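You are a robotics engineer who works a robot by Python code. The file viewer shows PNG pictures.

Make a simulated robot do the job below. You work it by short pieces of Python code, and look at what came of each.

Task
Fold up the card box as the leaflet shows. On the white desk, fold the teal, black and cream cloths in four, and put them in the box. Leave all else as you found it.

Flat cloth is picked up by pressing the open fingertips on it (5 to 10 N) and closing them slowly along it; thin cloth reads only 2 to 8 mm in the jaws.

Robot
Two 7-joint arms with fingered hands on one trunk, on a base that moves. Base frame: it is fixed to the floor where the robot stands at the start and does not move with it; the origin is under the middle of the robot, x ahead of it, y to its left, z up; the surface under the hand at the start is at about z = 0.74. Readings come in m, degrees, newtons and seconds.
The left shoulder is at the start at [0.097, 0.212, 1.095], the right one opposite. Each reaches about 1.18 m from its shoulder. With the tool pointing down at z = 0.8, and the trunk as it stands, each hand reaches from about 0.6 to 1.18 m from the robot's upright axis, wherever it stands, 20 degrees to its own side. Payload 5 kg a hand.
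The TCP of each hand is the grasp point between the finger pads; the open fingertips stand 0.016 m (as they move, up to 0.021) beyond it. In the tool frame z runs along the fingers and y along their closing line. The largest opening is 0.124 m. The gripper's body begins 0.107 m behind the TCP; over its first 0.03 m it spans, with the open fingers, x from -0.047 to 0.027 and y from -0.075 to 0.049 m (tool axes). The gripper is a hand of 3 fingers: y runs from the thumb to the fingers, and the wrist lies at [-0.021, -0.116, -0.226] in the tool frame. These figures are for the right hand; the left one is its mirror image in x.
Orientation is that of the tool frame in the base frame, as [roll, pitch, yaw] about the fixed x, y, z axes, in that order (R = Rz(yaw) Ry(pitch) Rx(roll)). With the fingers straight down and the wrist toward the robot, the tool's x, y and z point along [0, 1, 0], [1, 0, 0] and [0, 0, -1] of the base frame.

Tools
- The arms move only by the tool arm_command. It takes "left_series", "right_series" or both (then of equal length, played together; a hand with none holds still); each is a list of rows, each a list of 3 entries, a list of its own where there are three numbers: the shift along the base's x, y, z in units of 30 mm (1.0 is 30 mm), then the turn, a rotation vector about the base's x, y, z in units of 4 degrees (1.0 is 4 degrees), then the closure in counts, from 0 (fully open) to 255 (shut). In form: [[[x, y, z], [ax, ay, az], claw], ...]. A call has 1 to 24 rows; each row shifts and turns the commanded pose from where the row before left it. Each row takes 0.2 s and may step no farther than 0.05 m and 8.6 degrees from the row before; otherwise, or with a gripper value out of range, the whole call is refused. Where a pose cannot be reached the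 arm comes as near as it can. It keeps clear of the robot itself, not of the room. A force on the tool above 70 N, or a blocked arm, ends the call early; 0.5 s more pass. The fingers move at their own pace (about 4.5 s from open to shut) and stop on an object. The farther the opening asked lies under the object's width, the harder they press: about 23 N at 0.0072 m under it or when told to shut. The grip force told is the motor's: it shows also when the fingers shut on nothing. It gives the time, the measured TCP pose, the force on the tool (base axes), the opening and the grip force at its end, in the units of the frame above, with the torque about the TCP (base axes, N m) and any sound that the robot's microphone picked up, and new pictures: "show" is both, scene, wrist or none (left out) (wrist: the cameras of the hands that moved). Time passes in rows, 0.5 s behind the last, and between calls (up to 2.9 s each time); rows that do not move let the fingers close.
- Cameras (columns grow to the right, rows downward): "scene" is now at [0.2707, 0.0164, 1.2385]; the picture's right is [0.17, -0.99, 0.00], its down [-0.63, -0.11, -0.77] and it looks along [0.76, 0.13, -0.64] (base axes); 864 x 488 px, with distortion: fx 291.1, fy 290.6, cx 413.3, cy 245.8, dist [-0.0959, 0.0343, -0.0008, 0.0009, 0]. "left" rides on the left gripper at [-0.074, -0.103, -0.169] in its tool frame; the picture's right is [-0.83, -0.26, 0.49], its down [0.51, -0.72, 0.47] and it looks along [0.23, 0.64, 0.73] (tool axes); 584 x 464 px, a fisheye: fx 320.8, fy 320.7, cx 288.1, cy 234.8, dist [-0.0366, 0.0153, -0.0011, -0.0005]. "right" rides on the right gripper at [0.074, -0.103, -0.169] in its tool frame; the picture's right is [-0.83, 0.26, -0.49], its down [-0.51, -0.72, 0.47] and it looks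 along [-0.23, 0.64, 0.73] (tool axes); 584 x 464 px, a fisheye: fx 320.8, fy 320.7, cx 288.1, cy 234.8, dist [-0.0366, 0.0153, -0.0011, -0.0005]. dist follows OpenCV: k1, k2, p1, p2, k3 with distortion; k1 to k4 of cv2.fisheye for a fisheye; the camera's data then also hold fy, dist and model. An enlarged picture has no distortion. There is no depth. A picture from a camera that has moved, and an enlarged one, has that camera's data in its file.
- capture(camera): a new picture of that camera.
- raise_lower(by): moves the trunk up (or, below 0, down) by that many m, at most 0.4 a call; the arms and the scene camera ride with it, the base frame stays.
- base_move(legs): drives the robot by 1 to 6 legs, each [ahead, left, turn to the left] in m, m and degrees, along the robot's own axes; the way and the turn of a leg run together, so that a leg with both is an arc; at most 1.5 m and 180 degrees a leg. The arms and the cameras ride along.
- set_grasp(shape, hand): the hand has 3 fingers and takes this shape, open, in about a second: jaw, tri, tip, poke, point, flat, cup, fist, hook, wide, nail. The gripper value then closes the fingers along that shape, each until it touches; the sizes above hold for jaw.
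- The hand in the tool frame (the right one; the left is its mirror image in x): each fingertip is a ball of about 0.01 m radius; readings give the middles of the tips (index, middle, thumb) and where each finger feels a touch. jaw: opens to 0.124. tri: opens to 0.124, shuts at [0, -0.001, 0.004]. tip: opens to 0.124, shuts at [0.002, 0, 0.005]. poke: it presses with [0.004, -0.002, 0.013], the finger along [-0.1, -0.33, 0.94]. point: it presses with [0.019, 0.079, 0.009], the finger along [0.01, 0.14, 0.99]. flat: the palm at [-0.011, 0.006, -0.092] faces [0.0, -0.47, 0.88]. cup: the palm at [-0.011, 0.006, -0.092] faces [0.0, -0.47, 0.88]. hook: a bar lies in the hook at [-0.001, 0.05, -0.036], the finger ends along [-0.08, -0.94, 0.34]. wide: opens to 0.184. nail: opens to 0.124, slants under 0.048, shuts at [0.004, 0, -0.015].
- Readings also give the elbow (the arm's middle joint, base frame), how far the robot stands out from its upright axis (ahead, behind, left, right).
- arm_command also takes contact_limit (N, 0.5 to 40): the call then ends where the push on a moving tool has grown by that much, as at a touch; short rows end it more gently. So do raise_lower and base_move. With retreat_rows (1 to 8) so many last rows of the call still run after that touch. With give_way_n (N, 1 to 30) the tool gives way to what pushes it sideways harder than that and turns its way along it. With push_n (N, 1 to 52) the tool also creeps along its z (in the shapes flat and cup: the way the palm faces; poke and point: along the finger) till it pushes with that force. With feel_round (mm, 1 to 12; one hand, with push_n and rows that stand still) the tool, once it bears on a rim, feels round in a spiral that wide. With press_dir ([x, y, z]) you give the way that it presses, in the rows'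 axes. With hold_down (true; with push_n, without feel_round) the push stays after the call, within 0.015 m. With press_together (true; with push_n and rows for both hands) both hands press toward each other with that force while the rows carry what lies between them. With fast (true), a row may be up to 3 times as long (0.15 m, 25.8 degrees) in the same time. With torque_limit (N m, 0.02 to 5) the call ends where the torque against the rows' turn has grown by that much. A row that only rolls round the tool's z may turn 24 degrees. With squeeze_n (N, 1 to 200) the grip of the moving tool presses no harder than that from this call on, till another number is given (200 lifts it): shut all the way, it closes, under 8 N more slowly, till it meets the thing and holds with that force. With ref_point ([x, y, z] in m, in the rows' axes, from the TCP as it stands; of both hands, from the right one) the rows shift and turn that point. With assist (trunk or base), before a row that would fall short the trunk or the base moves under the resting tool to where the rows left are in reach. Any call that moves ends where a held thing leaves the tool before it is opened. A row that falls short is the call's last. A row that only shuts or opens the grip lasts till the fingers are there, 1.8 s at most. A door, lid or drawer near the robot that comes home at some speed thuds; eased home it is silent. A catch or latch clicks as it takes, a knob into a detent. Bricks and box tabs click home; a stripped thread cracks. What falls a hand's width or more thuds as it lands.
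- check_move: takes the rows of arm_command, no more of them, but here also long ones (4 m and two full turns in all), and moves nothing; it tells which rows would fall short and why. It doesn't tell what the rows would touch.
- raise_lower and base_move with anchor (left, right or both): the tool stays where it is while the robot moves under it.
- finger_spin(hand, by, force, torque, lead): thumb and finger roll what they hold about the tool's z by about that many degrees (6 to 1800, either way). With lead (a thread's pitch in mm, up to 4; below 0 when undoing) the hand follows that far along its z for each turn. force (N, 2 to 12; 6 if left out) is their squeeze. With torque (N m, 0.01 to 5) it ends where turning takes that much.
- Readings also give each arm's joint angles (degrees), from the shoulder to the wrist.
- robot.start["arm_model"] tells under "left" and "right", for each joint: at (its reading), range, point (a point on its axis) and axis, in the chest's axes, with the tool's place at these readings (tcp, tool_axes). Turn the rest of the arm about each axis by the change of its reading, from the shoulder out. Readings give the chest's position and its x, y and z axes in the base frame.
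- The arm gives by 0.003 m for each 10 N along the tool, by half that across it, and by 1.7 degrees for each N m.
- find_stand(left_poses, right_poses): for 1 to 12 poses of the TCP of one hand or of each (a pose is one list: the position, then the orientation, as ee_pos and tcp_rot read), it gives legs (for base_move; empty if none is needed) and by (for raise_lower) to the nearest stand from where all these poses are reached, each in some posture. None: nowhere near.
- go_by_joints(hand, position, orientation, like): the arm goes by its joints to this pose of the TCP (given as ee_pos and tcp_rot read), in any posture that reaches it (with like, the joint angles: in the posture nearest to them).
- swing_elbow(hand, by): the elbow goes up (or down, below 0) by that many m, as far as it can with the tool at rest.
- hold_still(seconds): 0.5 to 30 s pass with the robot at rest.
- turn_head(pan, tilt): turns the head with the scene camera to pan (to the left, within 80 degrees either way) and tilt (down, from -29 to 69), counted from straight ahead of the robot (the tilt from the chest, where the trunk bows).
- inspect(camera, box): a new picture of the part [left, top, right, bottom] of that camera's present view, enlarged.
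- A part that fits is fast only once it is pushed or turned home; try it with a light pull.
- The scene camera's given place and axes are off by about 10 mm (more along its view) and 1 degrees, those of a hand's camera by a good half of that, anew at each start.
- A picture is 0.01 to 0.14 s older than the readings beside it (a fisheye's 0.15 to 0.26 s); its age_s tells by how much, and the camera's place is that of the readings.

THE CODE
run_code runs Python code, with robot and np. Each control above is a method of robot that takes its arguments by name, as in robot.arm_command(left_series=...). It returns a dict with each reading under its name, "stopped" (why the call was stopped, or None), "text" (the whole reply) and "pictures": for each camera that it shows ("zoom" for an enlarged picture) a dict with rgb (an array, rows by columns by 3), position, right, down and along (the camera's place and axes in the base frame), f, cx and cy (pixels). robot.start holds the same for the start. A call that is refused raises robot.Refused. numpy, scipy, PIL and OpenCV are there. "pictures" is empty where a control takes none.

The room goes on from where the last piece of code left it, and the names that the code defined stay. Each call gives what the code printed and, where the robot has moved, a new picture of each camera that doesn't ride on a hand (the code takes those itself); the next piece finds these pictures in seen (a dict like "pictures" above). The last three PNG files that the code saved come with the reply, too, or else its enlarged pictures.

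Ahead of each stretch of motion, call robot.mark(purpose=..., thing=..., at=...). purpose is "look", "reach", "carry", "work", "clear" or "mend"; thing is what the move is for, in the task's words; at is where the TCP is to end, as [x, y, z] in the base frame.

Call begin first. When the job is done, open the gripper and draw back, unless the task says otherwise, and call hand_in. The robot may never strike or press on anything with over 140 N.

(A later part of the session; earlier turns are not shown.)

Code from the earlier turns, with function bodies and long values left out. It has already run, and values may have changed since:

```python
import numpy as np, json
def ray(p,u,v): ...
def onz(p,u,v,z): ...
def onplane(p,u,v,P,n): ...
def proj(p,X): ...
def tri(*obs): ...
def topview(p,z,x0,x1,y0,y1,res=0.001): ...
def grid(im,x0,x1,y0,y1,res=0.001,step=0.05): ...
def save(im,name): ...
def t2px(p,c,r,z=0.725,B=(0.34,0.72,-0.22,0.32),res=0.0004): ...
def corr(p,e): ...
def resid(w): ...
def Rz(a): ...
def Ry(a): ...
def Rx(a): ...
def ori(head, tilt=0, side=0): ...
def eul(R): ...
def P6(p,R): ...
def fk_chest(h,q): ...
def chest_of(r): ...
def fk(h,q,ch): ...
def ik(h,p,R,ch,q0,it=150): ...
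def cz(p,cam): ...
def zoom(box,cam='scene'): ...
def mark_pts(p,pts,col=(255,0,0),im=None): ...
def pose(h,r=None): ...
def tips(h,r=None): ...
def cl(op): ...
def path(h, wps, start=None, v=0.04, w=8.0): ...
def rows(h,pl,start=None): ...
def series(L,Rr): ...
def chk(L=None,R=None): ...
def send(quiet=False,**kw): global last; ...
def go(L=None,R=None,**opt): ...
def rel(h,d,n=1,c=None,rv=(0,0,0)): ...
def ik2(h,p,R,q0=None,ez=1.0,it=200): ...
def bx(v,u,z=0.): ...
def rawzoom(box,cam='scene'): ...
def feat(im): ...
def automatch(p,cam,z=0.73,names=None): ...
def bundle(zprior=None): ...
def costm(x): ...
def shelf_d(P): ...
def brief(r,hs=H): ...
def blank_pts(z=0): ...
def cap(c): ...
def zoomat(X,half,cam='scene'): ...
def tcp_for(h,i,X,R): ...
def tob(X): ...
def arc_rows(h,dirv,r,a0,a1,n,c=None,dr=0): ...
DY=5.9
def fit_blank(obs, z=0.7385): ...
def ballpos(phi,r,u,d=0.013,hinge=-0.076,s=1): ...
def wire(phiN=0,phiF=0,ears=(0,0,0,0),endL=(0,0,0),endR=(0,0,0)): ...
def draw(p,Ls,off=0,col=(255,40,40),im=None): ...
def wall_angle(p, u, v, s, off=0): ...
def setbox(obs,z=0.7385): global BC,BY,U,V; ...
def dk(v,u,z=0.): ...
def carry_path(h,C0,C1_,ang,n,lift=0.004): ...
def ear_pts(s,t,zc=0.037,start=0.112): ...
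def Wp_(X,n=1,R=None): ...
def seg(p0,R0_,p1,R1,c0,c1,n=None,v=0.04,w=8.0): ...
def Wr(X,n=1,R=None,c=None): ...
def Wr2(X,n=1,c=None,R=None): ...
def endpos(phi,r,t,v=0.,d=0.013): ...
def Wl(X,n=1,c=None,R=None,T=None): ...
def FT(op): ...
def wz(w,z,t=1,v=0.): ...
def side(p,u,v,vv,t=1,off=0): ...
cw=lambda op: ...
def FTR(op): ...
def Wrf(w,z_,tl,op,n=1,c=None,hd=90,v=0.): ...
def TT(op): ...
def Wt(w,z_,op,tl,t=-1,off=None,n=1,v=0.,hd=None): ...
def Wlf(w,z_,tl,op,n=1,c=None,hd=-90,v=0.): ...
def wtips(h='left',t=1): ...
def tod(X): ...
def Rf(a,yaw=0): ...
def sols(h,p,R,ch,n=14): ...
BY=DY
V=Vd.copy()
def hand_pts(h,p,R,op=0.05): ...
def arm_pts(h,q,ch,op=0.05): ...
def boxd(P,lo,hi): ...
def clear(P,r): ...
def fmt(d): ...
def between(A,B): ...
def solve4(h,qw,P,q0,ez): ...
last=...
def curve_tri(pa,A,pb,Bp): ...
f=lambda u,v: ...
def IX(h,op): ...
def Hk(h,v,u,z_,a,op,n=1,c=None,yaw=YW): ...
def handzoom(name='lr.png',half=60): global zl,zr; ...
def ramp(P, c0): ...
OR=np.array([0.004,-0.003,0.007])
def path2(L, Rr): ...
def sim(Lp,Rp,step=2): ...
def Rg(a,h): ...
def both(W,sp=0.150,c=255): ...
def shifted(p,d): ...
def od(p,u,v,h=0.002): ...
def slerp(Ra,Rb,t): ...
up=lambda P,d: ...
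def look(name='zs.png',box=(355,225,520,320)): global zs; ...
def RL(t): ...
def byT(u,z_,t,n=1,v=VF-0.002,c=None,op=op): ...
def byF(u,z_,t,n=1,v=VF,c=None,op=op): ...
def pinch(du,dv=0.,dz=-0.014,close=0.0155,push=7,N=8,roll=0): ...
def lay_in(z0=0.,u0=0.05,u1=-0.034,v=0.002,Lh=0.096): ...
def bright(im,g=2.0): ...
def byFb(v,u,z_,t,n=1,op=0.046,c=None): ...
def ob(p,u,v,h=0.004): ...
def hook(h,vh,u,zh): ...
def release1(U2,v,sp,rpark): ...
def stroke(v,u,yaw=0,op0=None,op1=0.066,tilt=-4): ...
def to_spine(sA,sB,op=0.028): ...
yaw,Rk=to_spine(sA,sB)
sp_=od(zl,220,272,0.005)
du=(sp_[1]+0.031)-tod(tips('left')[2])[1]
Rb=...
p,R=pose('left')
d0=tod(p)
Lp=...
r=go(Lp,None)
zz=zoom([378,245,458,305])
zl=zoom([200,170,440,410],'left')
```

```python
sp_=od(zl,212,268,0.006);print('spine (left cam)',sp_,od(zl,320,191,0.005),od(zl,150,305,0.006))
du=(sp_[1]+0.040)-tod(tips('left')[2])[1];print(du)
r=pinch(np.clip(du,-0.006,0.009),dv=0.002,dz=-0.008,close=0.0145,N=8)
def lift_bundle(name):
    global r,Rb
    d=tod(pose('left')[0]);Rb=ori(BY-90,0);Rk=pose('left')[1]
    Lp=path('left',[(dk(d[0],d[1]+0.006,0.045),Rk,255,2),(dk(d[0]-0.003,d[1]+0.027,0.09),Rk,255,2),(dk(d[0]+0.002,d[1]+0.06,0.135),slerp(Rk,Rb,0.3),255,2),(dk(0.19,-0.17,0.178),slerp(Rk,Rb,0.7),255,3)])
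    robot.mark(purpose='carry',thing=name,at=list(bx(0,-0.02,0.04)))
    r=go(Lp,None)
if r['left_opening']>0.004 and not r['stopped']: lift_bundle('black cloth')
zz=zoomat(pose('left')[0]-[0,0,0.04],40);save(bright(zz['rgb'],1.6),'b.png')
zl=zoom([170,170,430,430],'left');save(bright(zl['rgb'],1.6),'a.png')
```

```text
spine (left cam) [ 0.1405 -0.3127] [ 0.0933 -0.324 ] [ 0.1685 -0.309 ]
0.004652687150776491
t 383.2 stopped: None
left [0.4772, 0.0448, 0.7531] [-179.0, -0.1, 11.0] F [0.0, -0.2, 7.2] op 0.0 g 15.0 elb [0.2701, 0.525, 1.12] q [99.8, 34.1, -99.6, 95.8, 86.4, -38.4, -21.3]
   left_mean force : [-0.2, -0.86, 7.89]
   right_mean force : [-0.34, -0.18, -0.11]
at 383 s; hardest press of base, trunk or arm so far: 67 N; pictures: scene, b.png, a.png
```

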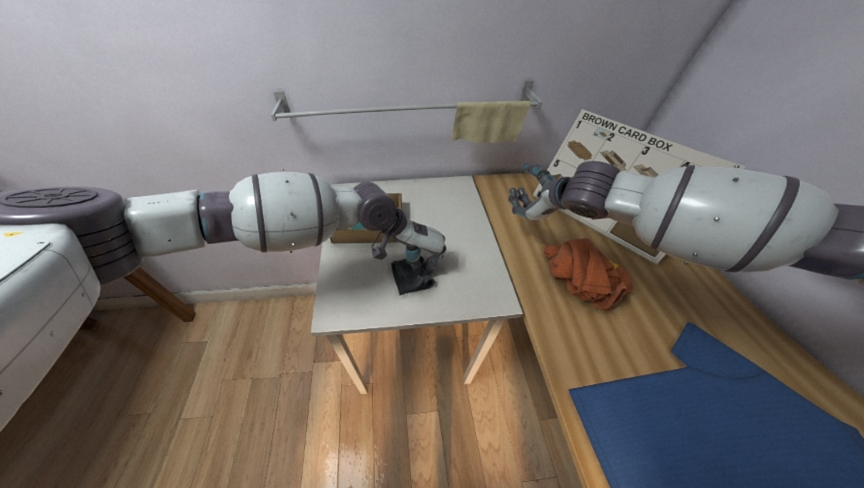

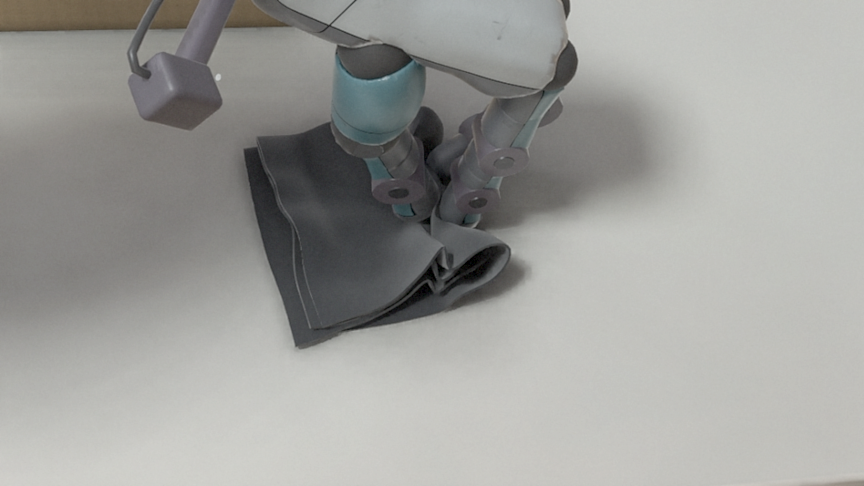

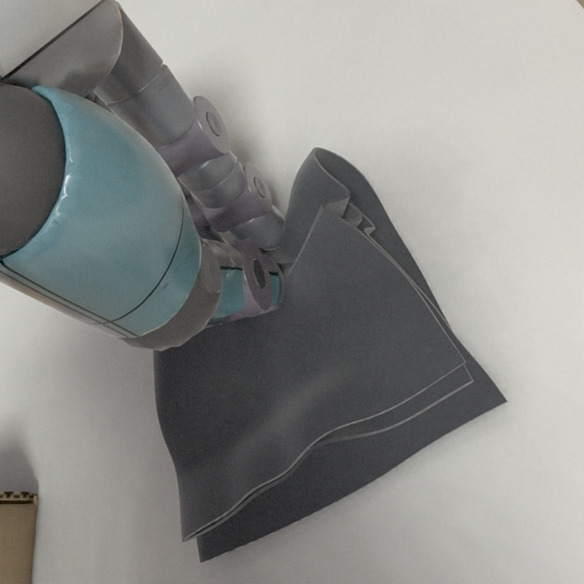

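```python
zl0=zoom([250,240,330,320],'left')
d=tod(pose('left')[0]);Rk=pose('left')[1]
robot.mark(purpose='carry',thing='black cloth',at=list(bx(0,-0.02,0.04)))
r=go(path('left',[(dk(d[0],d[1]+0.004,0.032),Rk,255,2),(dk(d[0],d[1]+0.012,0.06),Rk,255,2)]),None)
zz=zoomat(pose('left')[0]-[0,0,0.02],28);save(bright(zz['rgb'],1.7),'b.png')
zl=zoom([190,190,410,410],'left');save(bright(np.hstack([zl0['rgb'],zl['rgb']]),1.7),'a.png')
```

```text
t 384.7 stopped: None
left [0.4753, 0.0576, 0.7927] [-179.0, -0.1, 11.0] F [-0.4, 0.2, 0.0] op 0.0 g 15.3 elb [0.264, 0.543, 1.1379] q [101.9, 36.7, -97.8, 99.2, 87.6, -41.2, -20.7]
at 385 s; hardest press of base, trunk or arm so far: 67 N; pictures: scene, b.png, a.png
```

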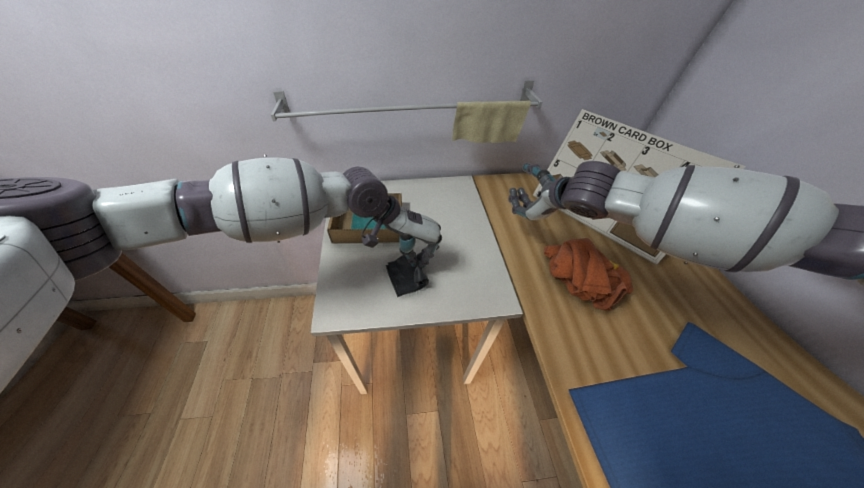

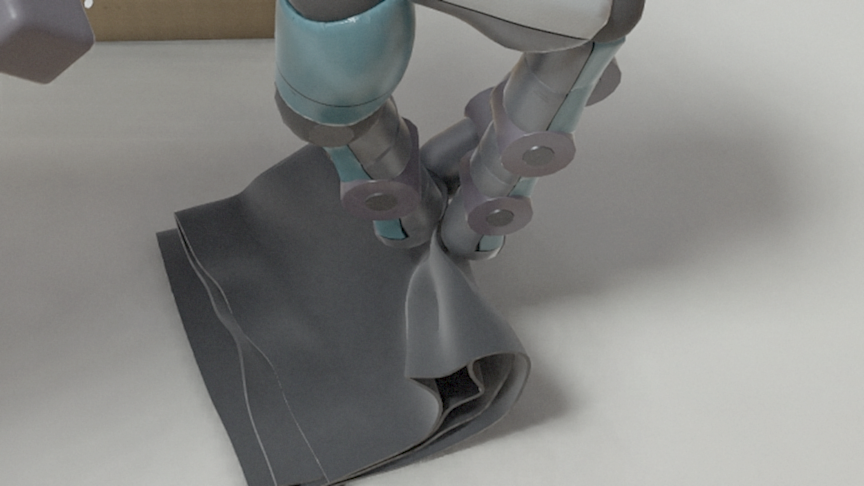

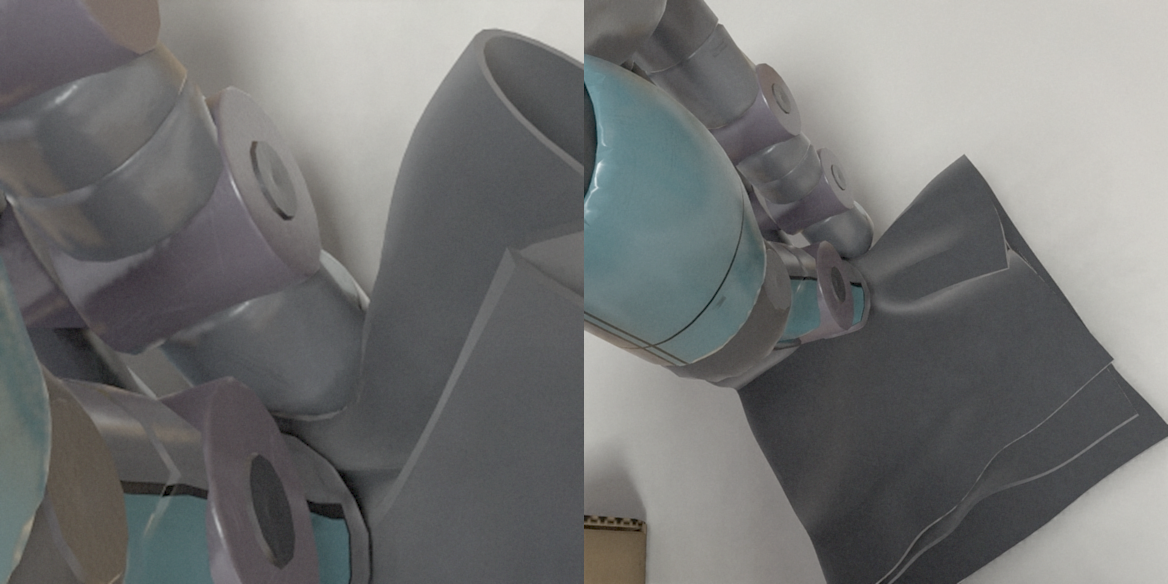

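```python
r=go(path('left',[(dk(d[0]-0.003,d[1]+0.03,0.085),Rk,255,2),(dk(d[0]-0.005,d[1]+0.05,0.105),Rk,255,2)]),None)
zz=zoomat(pose('left')[0]-[0,0,0.04],32);save(bright(zz['rgb'],1.7),'b.png')
zl=zoom([190,190,410,410],'left');save(bright(zl['rgb'],1.7),'a.png')
zr=zoom([430,90,584,244],'right');save(bright(zr['rgb'],1.7),'c.png')
```

```text
t 386.0 stopped: None
left [0.467, 0.0934, 0.842] [-179.1, -0.1, 10.9] F [-0.1, 0.1, -0.1] op 0.0 g 15.3 elb [0.2451, 0.579, 1.1659] q [105.0, 41.9, -96.6, 104.0, 90.7, -43.9, -21.7]
at 386 s; hardest press of base, trunk or arm so far: 67 N; pictures: scene, b.png, a.png, c.png
```

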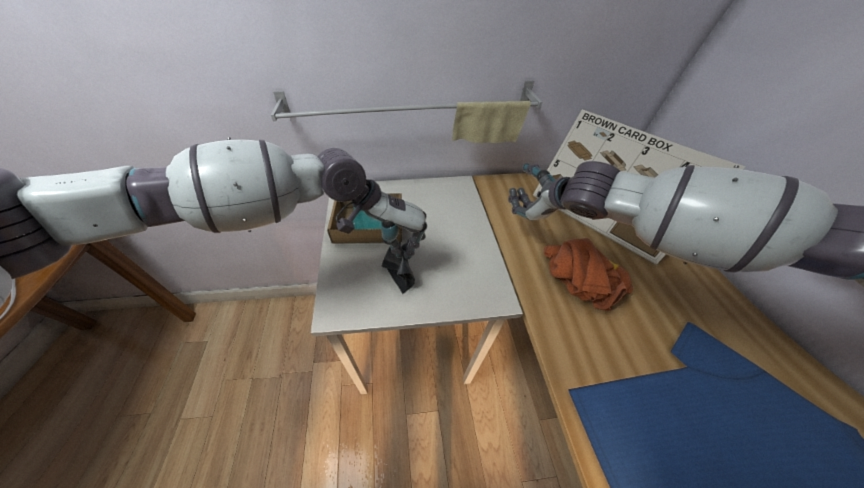

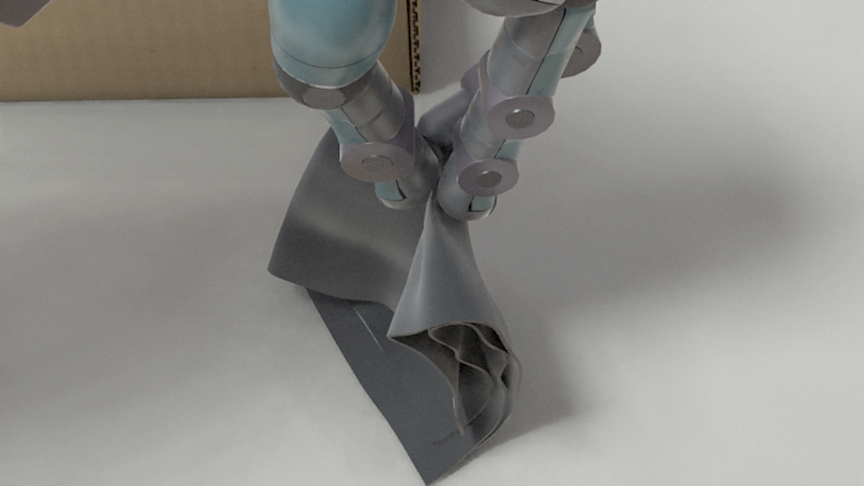

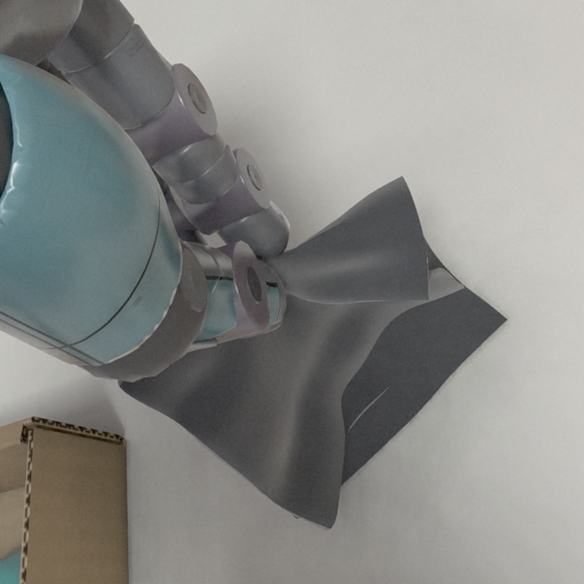

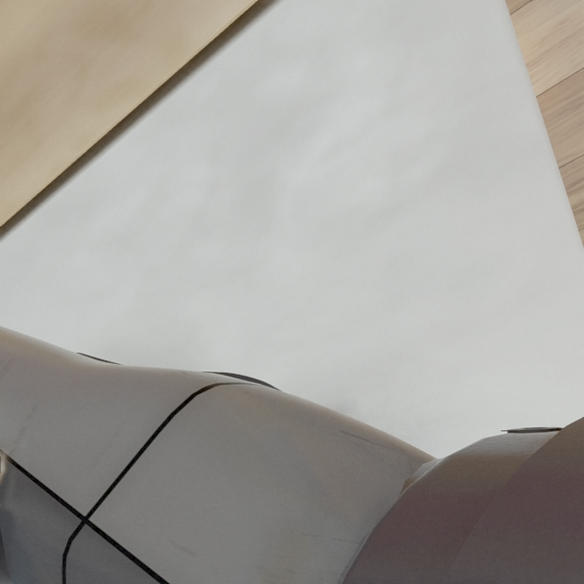

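```python
Rb=ori(BY-90,0)
Lp=path('left',[(dk(0.138,-0.215,0.14),slerp(Rk,Rb,0.2),255,2),(dk(0.165,-0.18,0.19),slerp(Rk,Rb,0.6),255,3),(dk(0.20,-0.14,0.208),Rb,255,2)])
r=go(Lp,None)
zz=zoomat(pose('left')[0]-[0,0,0.055],42);save(bright(zz['rgb'],1.7),'b.png')
zl=zoom([190,190,430,430],'left');save(bright(zl['rgb'],1.7),'a.png')
```

```text
t 388.3 stopped: None
left [0.5178, 0.1943, 0.944] [179.8, 0.1, 1.6] F [0.0, 0.4, 0.2] op 0.0 g 14.6 elb [0.218, 0.6169, 1.2031] q [109.5, 48.0, -89.2, 96.4, 111.8, -59.0, -48.4]
at 389 s; hardest press of base, trunk or arm so far: 67 N; pictures: scene, b.png, a.png
```

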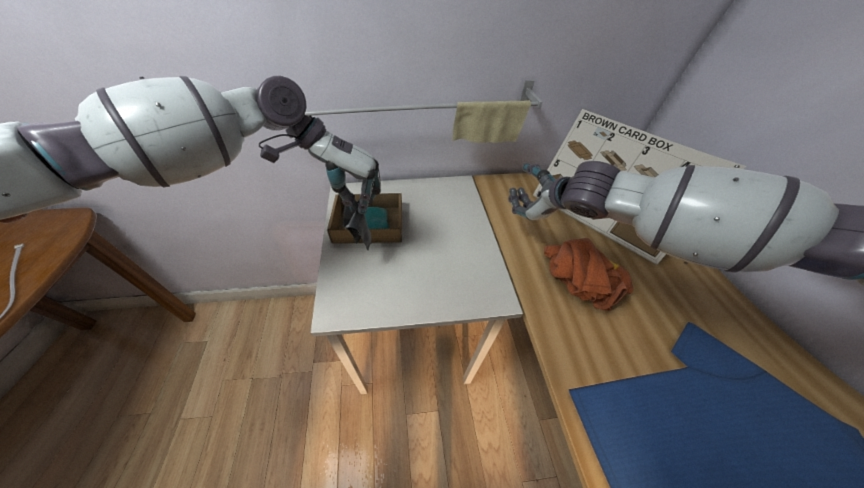

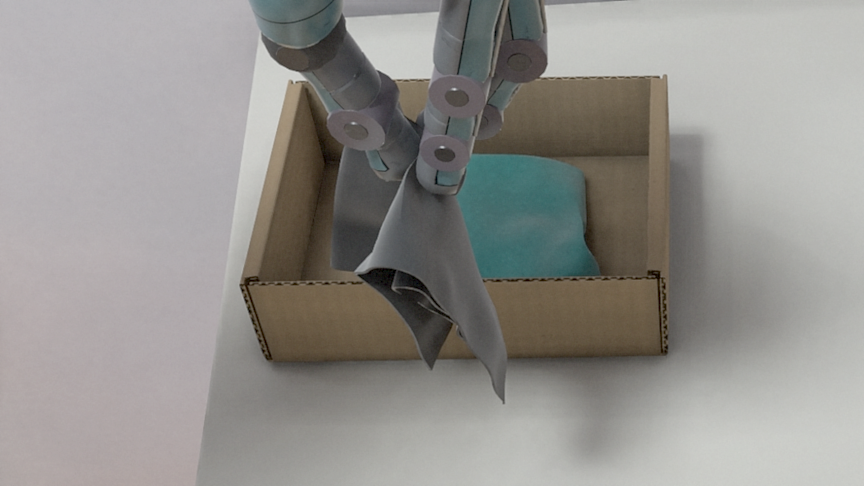

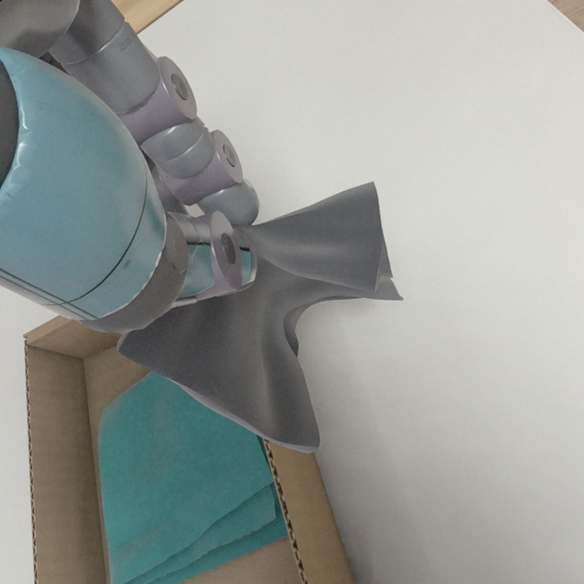

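```python
p=pose('left')[0]
for n,a,b in(('ridge near end',(356,272),(373,182)),('top near corner',(432,370),(403,299)),('top far corner',(333,268),(318,451))):
    X,e=tri((zz,*a),(zl,*b));print(n,(tob(X)-tob(p)).round(4),e)
r_=cap('right');save(r_['rgb'],'c.png')
z2=zoomat(p-[0,0,0.065],22);save(bright(z2['rgb'],2.0),'b.png')
for vv in(-0.06,-0.04,-0.02): print(vv,(tob(onplane(zz,503,403,p+V*vv,V))-tob(p)).round(3))
```

```text
ridge near end [-0.059   0.0178 -0.0029] [0.0035, 0.0035]
top near corner [-0.0308  0.0124 -0.1031] [0.0056, 0.0056]
top far corner [ 0.0215  0.0581 -0.0901] [0.0029, 0.0029]
-0.06 [-0.06  -0.027 -0.085]
-0.04 [-0.04  -0.023 -0.109]
-0.02 [-0.02  -0.019 -0.134]
at 390 s; hardest press of base, trunk or arm so far: 67 N; pictures: c.png, b.png
```

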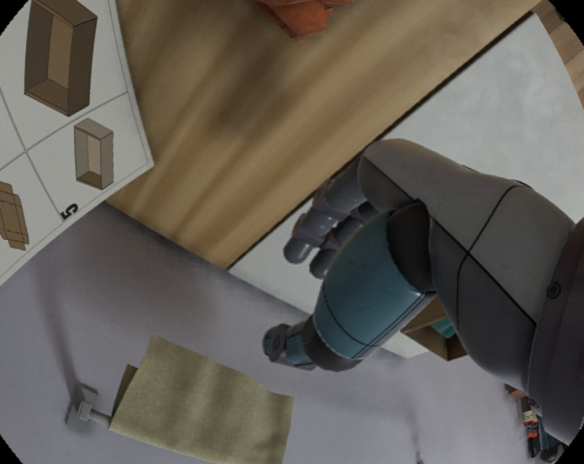

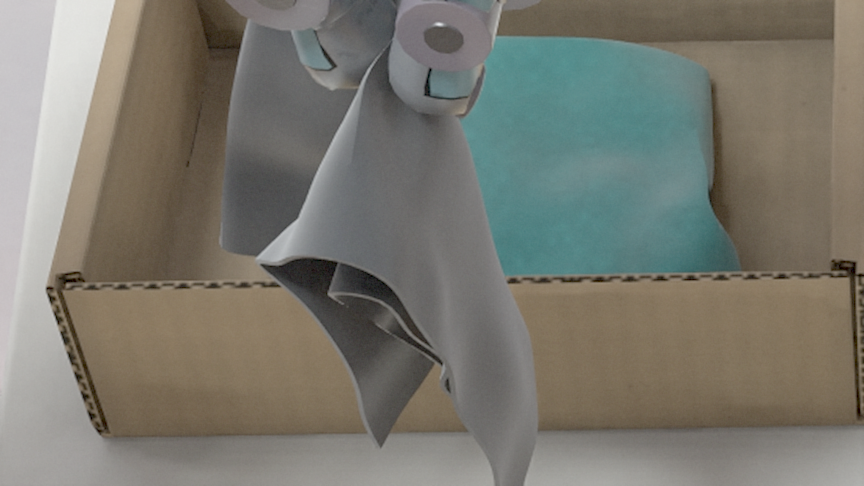

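```python
def Rbx(yaw=0,t=0): return ori(BY-90+yaw,t)
Lp=path('left',[(bx(-0.06,0.015,0.21),Rbx(-8),255,3),(bx(0.004,0.028,0.20),Rbx(-16),255,3),(bx(0.004,0.040,0.16),Rbx(-18),255,2),(bx(0.004,0.060,0.143),Rbx(-18),255,2),(bx(0.004,0.052,0.128),Rbx(-16),255,2),(bx(0.004,0.040,0.116),Rbx(-14),255,2)])
sim(Lp,None)
r=go(Lp,None)
zz=zoomat(bx(0,0.02,0.06),32);save(bright(zz['rgb'],1.7),'b.png')
zl=zoom([190,190,430,430],'left');save(bright(zl['rgb'],1.7),'a.png')
```

```text
{'l_desk': 0.103, 'l_box': 0.041, 'l_rail': 0.021, 'l_wall': 0.114} between 0.357 margin 32 {'left': [102.0, 29.0, -81.0, 52.0, 116.0, -79.0, -87.0], 'right': [101.0, 62.0, -93.0, 108.0, 40.0, -39.0, -120.0]}
t 393.7 stopped: None
left [0.6675, 0.2516, 0.8544] [-179.5, 0.2, -12.6] F [0.0, 0.1, -0.2] op 0.0 g 15.2 elb [0.2971, 0.49, 1.149] q [103.3, 29.6, -84.7, 51.8, 118.6, -77.8, -87.0]
at 394 s; hardest press of base, trunk or arm so far: 67 N; pictures: scene, b.png, a.png
```

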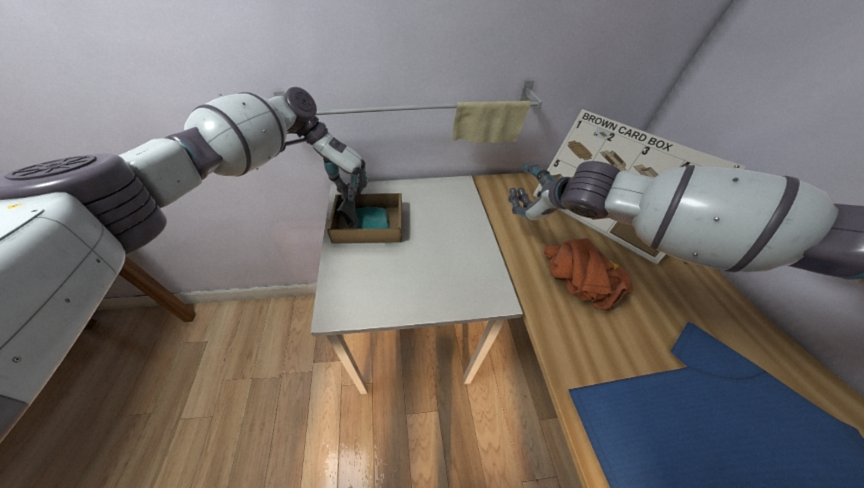

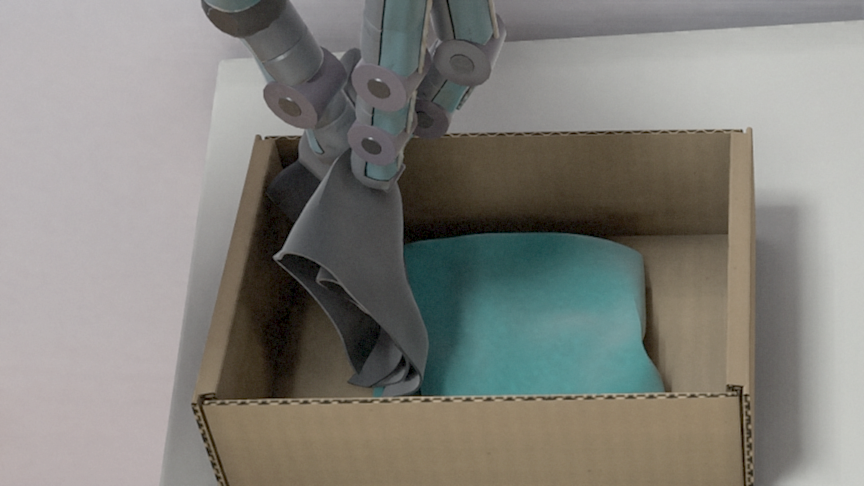

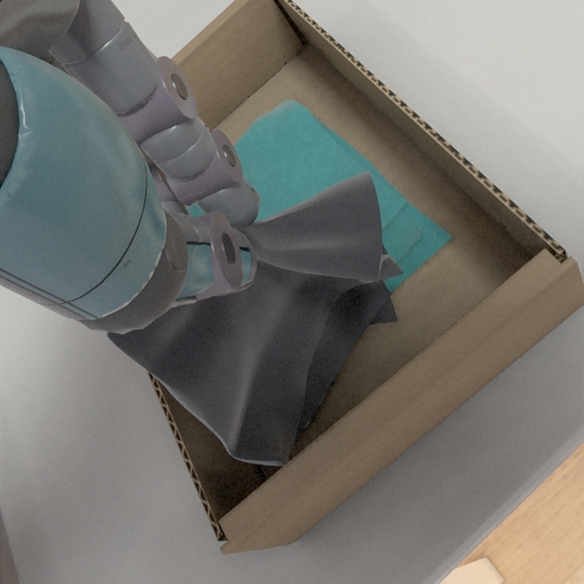

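```python
print([ob(zl,*q,0.008) for q in((398,320),(403,273),(283,466))])
Lp=path('left',[(bx(0.005,0.020,0.100),Rbx(-10,-2),255,2),(bx(0.006,-0.002,0.082),Rbx(-6,-3),255,2),(bx(0.006,-0.020,0.064),Rbx(-3,-3),255,2)])
r=go(Lp,None)
zz=zoomat(bx(0,0.0,0.04),32);save(bright(zz['rgb'],1.7),'b.png')
zl=zoom([190,190,450,450],'left');save(bright(zl['rgb'],1.7),'a.png')
```

```text
[array([-0.0183,  0.07  ]), array([-0.0331,  0.0557]), array([0.059, 0.086])]
t 395.6 stopped: None
left [0.6721, 0.1924, 0.8026] [-177.0, 0.0, -1.4] F [0.3, 0.0, 0.3] op 0.0 g 15.1 elb [0.301, 0.4721, 1.1319] q [101.7, 27.1, -88.8, 55.2, 115.5, -64.8, -73.6]
at 396 s; hardest press of base, trunk or arm so far: 67 N; pictures: scene, b.png, a.png
```

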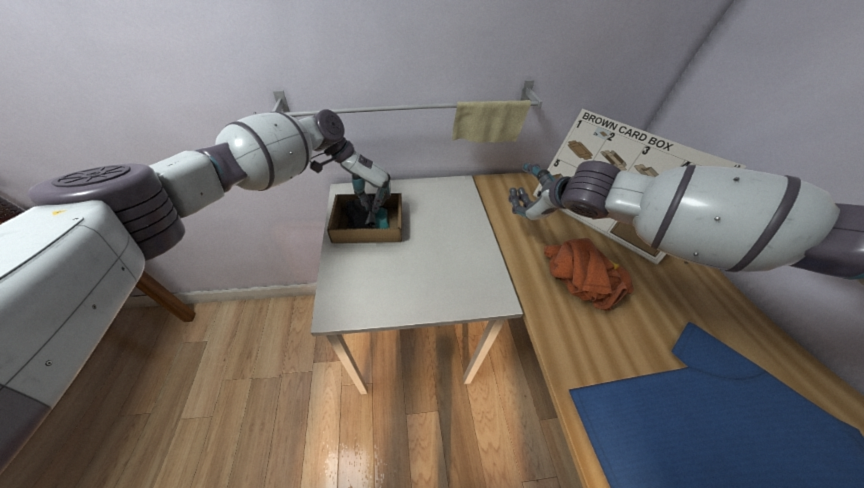

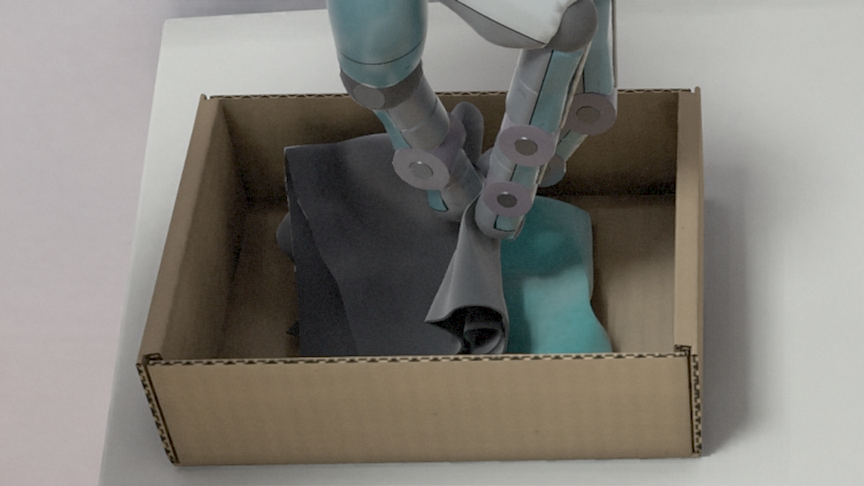

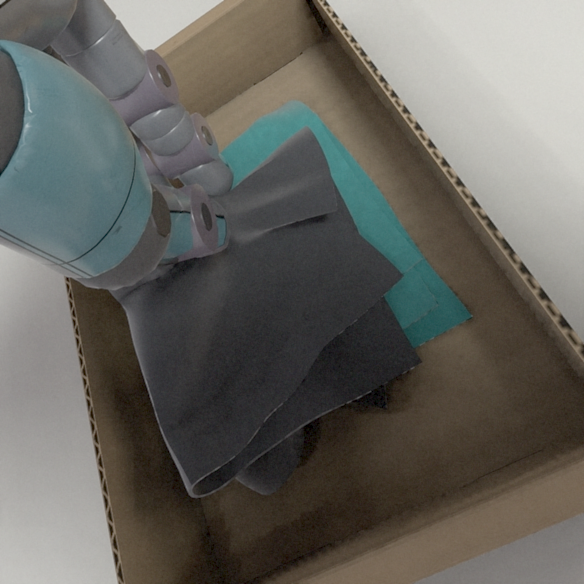

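```python
za=zoom([255,290,395,430],'left');save(bright(za['rgb'],2.4),'a.png')
z2=zoomat(bx(0,0.02,0.02),16);save(bright(z2['rgb'],2.4),'b.png')
print([ob(zl,*q,h) for q,h in(((402,275),0.02),((419,363),0.012),((385,408),0.003),((268,492),0.004),((195,495),0.025))])
```

```text
[array([-0.0471,  0.034 ]), array([-0.0358,  0.061 ]), array([-0.0154,  0.0682]), array([0.0399, 0.0765]), array([0.0588, 0.0689])]
at 396 s; hardest press of base, trunk or arm so far: 67 N; pictures: a.png, b.png
```

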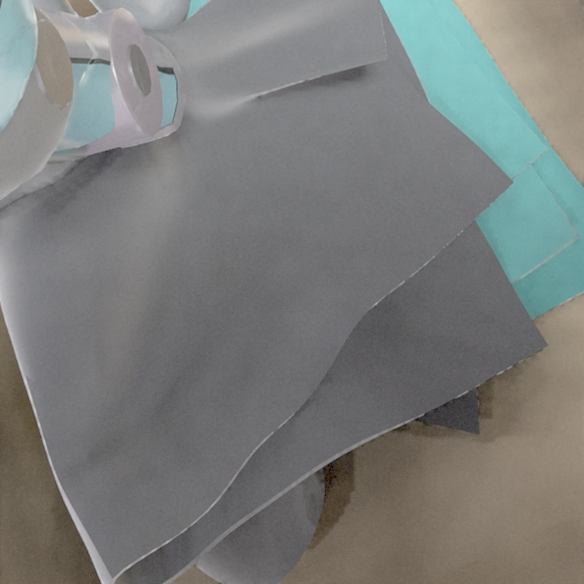

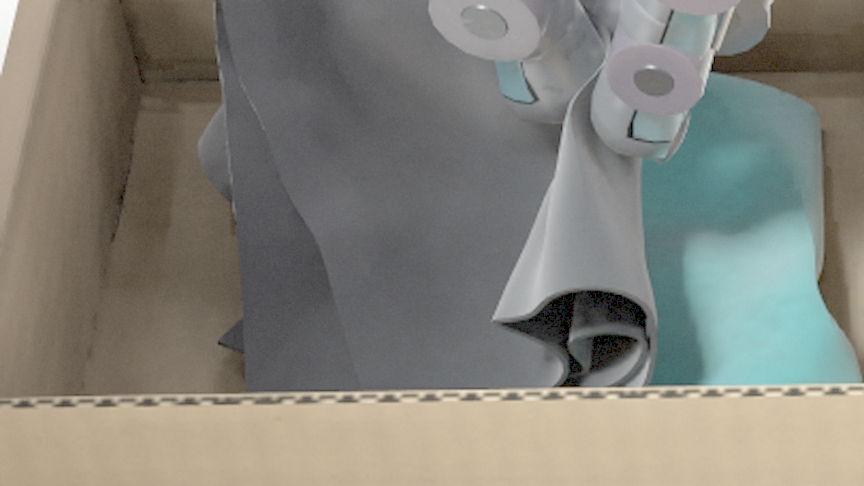

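```python
RD=RL(-3)
Lp=path('left',[(bx(0.005,0.0,0.10),Rbx(-3,-2),255,2),(bx(0.003,0.015,0.15),Rbx(-2),255,2),(bx(-0.01,0.02,0.205),Rbx(0),255,2),(dk(0.21,-0.10,0.205),RD,255,4),(dk(0.15,-0.075,0.17),RD,255,3),(dk(0.14,-0.08,0.135),RD,255,2),(dk(0.14,-0.115,0.112),RD,255,2),(dk(0.14,-0.17,0.102),RD,255,3),(dk(0.14,-0.25,0.100),RD,255,4)])
sim(Lp,None)
robot.mark(purpose='mend',thing='black cloth: straighten its layers on the desk',at=list(Lp[-1][0]))
r=go(Lp,None)
zz=zoomat(pose('left')[0]-[0,0,0.055],34);save(bright(zz['rgb'],1.9),'b.png')
zl=zoom([190,190,430,430],'left');save(bright(zl['rgb'],1.9),'a.png')
zb=zoomat(bx(0,0,0.03),28);save(bright(zb['rgb'],1.4),'c.png')
```

```text
{'l_desk': 0.069, 'l_box': 0.007, 'l_rail': 0.039} between 0.224 margin 37 {'left': [100.0, 39.0, -89.0, 101.0, 90.0, -52.0, -27.0], 'right': [101.0, 62.0, -93.0, 108.0, 40.0, -39.0, -120.0]}
t 400.9 stopped: None
left [0.4691, 0.0783, 0.8366] [-177.2, 0.0, 5.8] F [0.1, 0.1, -0.2] op 0.0 g 14.5 elb [0.2599, 0.5578, 1.1622] q [104.8, 38.9, -96.1, 101.3, 93.5, -47.1, -27.4]
at 401 s; hardest press of base, trunk or arm so far: 67 N; pictures: scene, b.png, a.png, c.png
```

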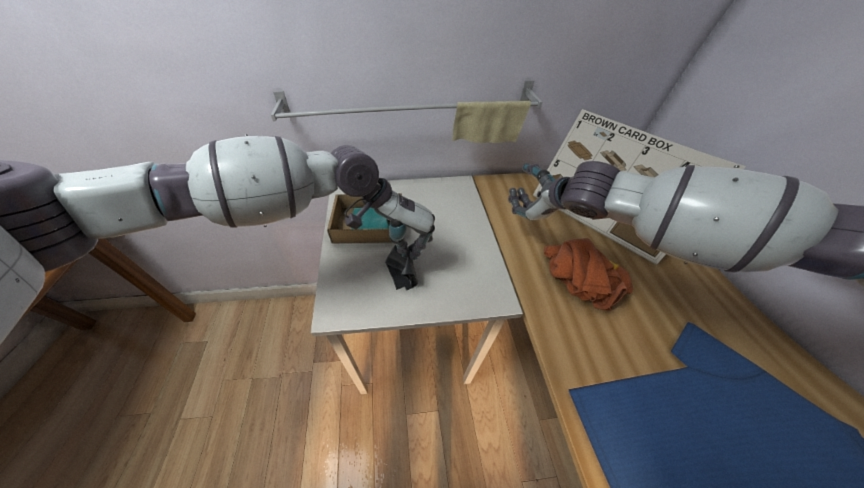

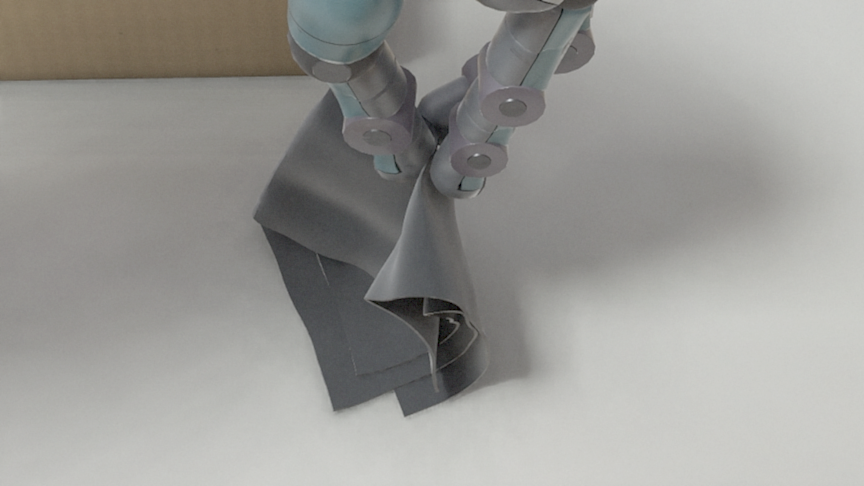

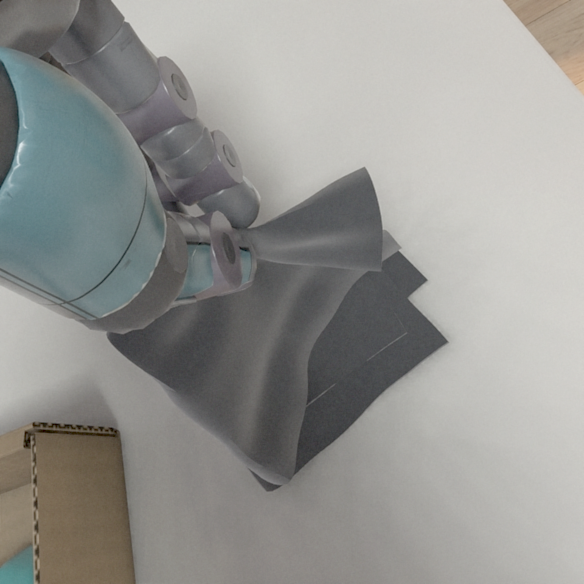

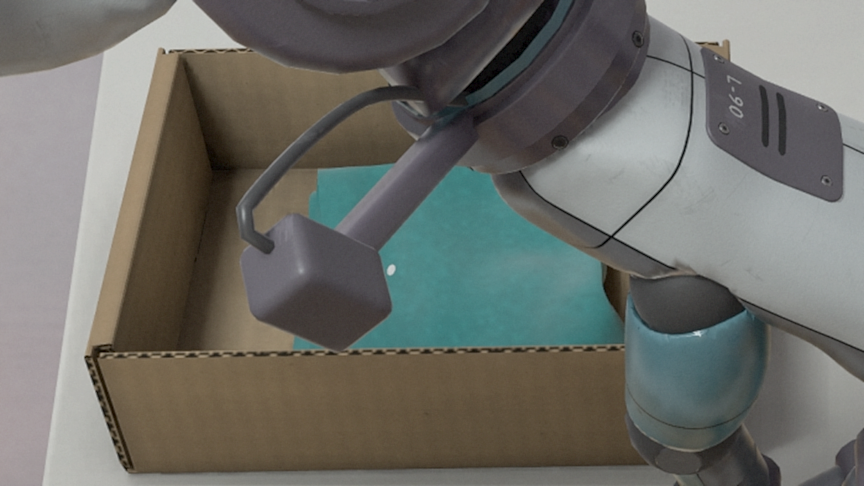

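```python
RH=ori(DY-150,-22)
pl,Rl=pose('left')
Lp=path('left',[(dk(0.15,-0.26,0.16),slerp(Rl,RH,0.1),255,2),(dk(0.24,-0.28,0.27),slerp(Rl,RH,0.55),255,5),(dk(0.35,-0.30,0.335),RH,255,5)])
sim(Lp,None);chk(Lp,None)
robot.mark(purpose='mend',thing='black cloth: hang it to take a corner',at=list(Lp[-1][0]))
r=go(Lp,None)
Xc=pose('left')[0]-[0,0,0.09]
zz=zoomat(Xc,36);save(bright(zz['rgb'],1.9),'b.png')
zl=zoomat(Xc,100,'left');zr=zoomat(Xc,90,'right');save(bright(np.hstack([zl['rgb'],zr['rgb']]),1.9),'a.png')
```

```text
{'l_desk': 0.114, 'l_box': 0.113, 'l_rail': 0.109} between 0.201 margin 17 {'left': [122.0, 6.0, -89.0, 45.0, 107.0, -98.0, -103.0], 'right': [101.0, 62.0, -93.0, 108.0, 40.0, -39.0, -120.0]}
12 rows: every row is in reach
left fingertips at the last pose, as now bent (base frame): [[0.675, 0.057, 1.064], [0.691, 0.038, 1.066], [0.693, 0.059, 1.072]]
t 404.6 stopped: None
left [0.6825, 0.0508, 1.0715] [-158.1, -0.2, -54.1] F [0.3, -0.4, 0.0] op 0.0 g 14.5 elb [0.3509, 0.2999, 1.2898] q [121.8, 6.0, -89.9, 45.4, 108.0, -97.6, -103.1]
at 405 s; hardest press of base, trunk or arm so far: 67 N; pictures: scene, b.png, a.png
```

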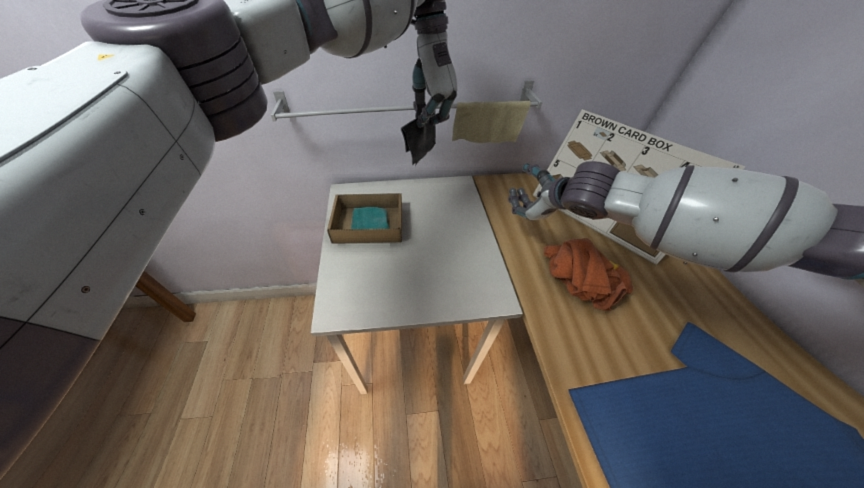

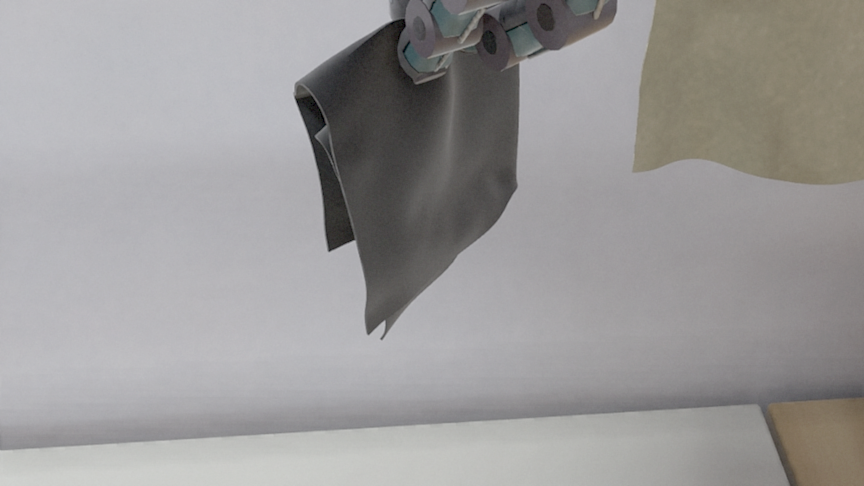

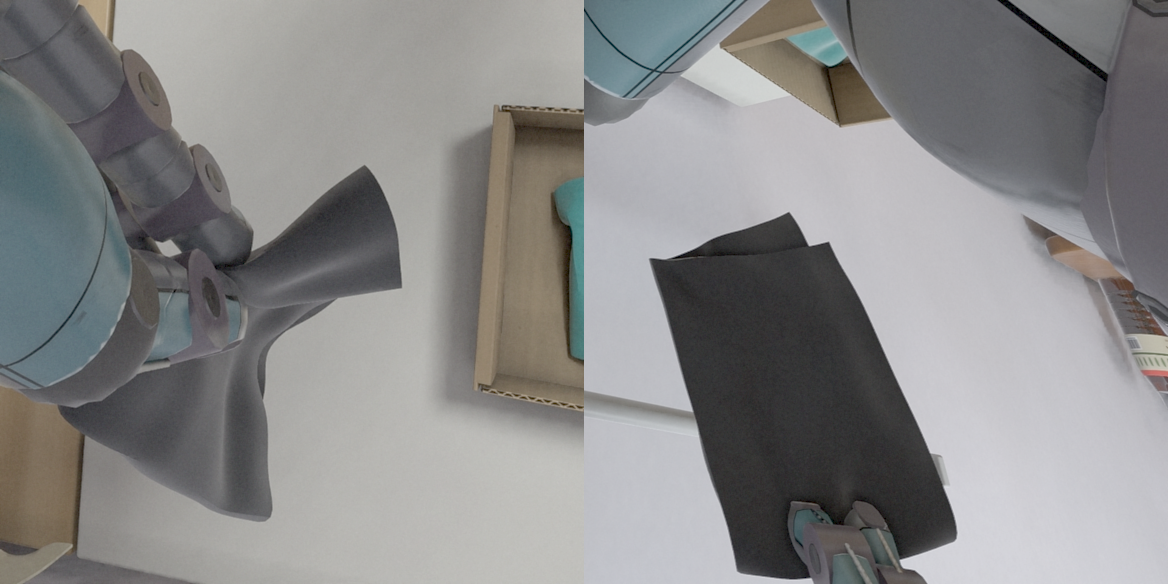

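```python
zrs=shifted(zr,OR)
for n,a,b in(('L1',(368,335),(246,242)),('L2',(382,340),(206,212)),('L1 alt',(382,340),(246,242)),('L2 alt',(368,335),(206,212)),('tube end',(517,187),(66,259)),('tube end2',(458,257),(66,259))):
    X,e=tri((zz,*a),(zrs,*b));print(n,tod(X).round(4),e)
print(tod(pose('left')[0]))
z2=zoomat(pose('left')[0]-[0,0,0.125],16);save(bright(z2['rgb'],2.2),'b.png')
z3=zoomat(pose('left')[0]-[0,0,0.125],45,'right');save(bright(z3['rgb'],2.4),'a.png')
```

```text
L1 [ 0.3414 -0.2731  0.2129] [0.0021, 0.0021]
L2 [ 0.3588 -0.2804  0.1981] [0.0022, 0.0022]
L1 alt [ 0.3379 -0.2784  0.2135] [0.0013, 0.0013]
L2 alt [ 0.3627 -0.2749  0.1973] [0.0031, 0.0031]
tube end [ 0.4155 -0.3425  0.2321] [0.0007, 0.0007]
tube end2 [ 0.4219 -0.3227  0.2151] [0.0155, 0.0155]
[ 0.3495 -0.2997  0.335 ]
at 405 s; hardest press of base, trunk or arm so far: 67 N; pictures: b.png, a.png
```

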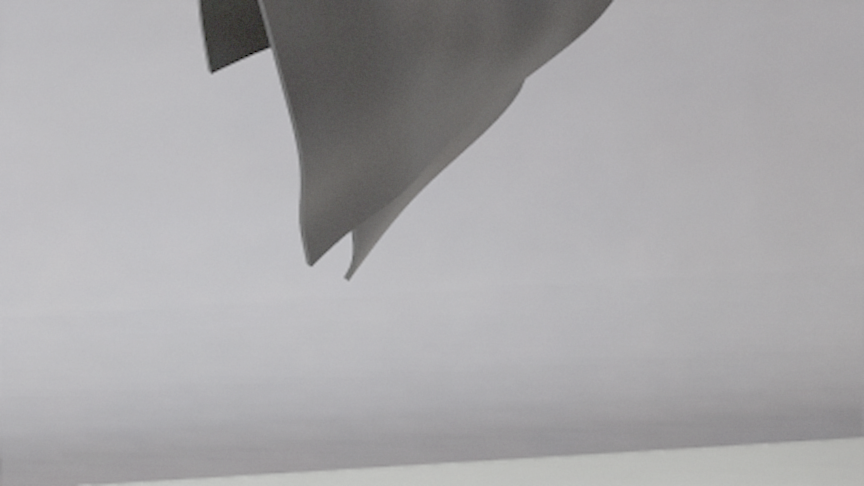

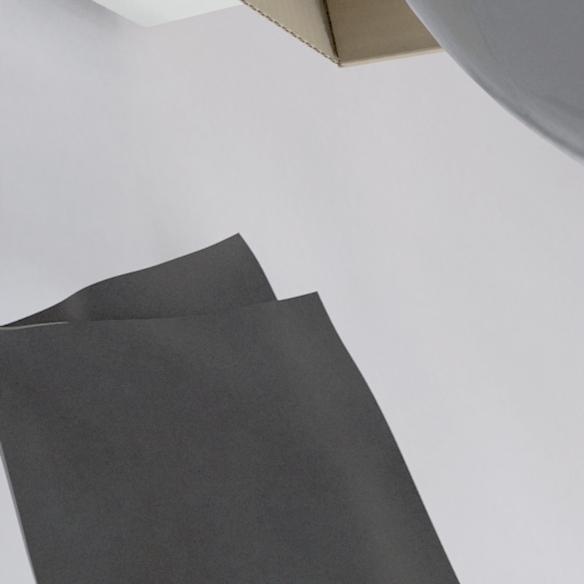

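```python
pl,Rl=pose('left')
PH=dk(0.33,-0.29,0.345)
for hd,tl in((0,0),(10,10),(0,20),(-15,10)):
    W=[(dk(0.335,-0.295,0.34),ori(DY-100,-8),255),(PH,ori(DY-50,tl/2),255),(PH,ori(DY+hd,tl),255)]
    Lp=path('left',W);print(hd,tl,len(Lp));sim(Lp,None,1)
```

```text
0 0 21
{'l_rail': 0.112} between 0.246 margin 19 {'left': [123.0, 24.0, -92.0, 89.0, 61.0, -79.0, 74.0], 'right': [101.0, 62.0, -93.0, 108.0, 40.0, -39.0, -120.0]}
10 10 22
{'l_rail': 0.112} between 0.213 margin 19 {'left': [121.0, 23.0, -91.0, 93.0, 47.0, -87.0, 87.0], 'right': [101.0, 62.0, -93.0, 108.0, 40.0, -39.0, -120.0]}
0 20 21
{'l_rail': 0.112} between 0.198 margin 19 {'left': [115.0, 27.0, -88.0, 101.0, 33.0, -82.0, 82.0], 'right': [101.0, 62.0, -93.0, 108.0, 40.0, -39.0, -120.0]}
-15 10 19
{'l_rail': 0.112} between 0.243 margin 19 {'left': [120.0, 30.0, -90.0, 96.0, 51.0, -68.0, 65.0], 'right': [101.0, 62.0, -93.0, 108.0, 40.0, -39.0, -120.0]}
at 405 s; hardest press of base, trunk or arm so far: 67 N; pictures: none, as the robot has not moved
```

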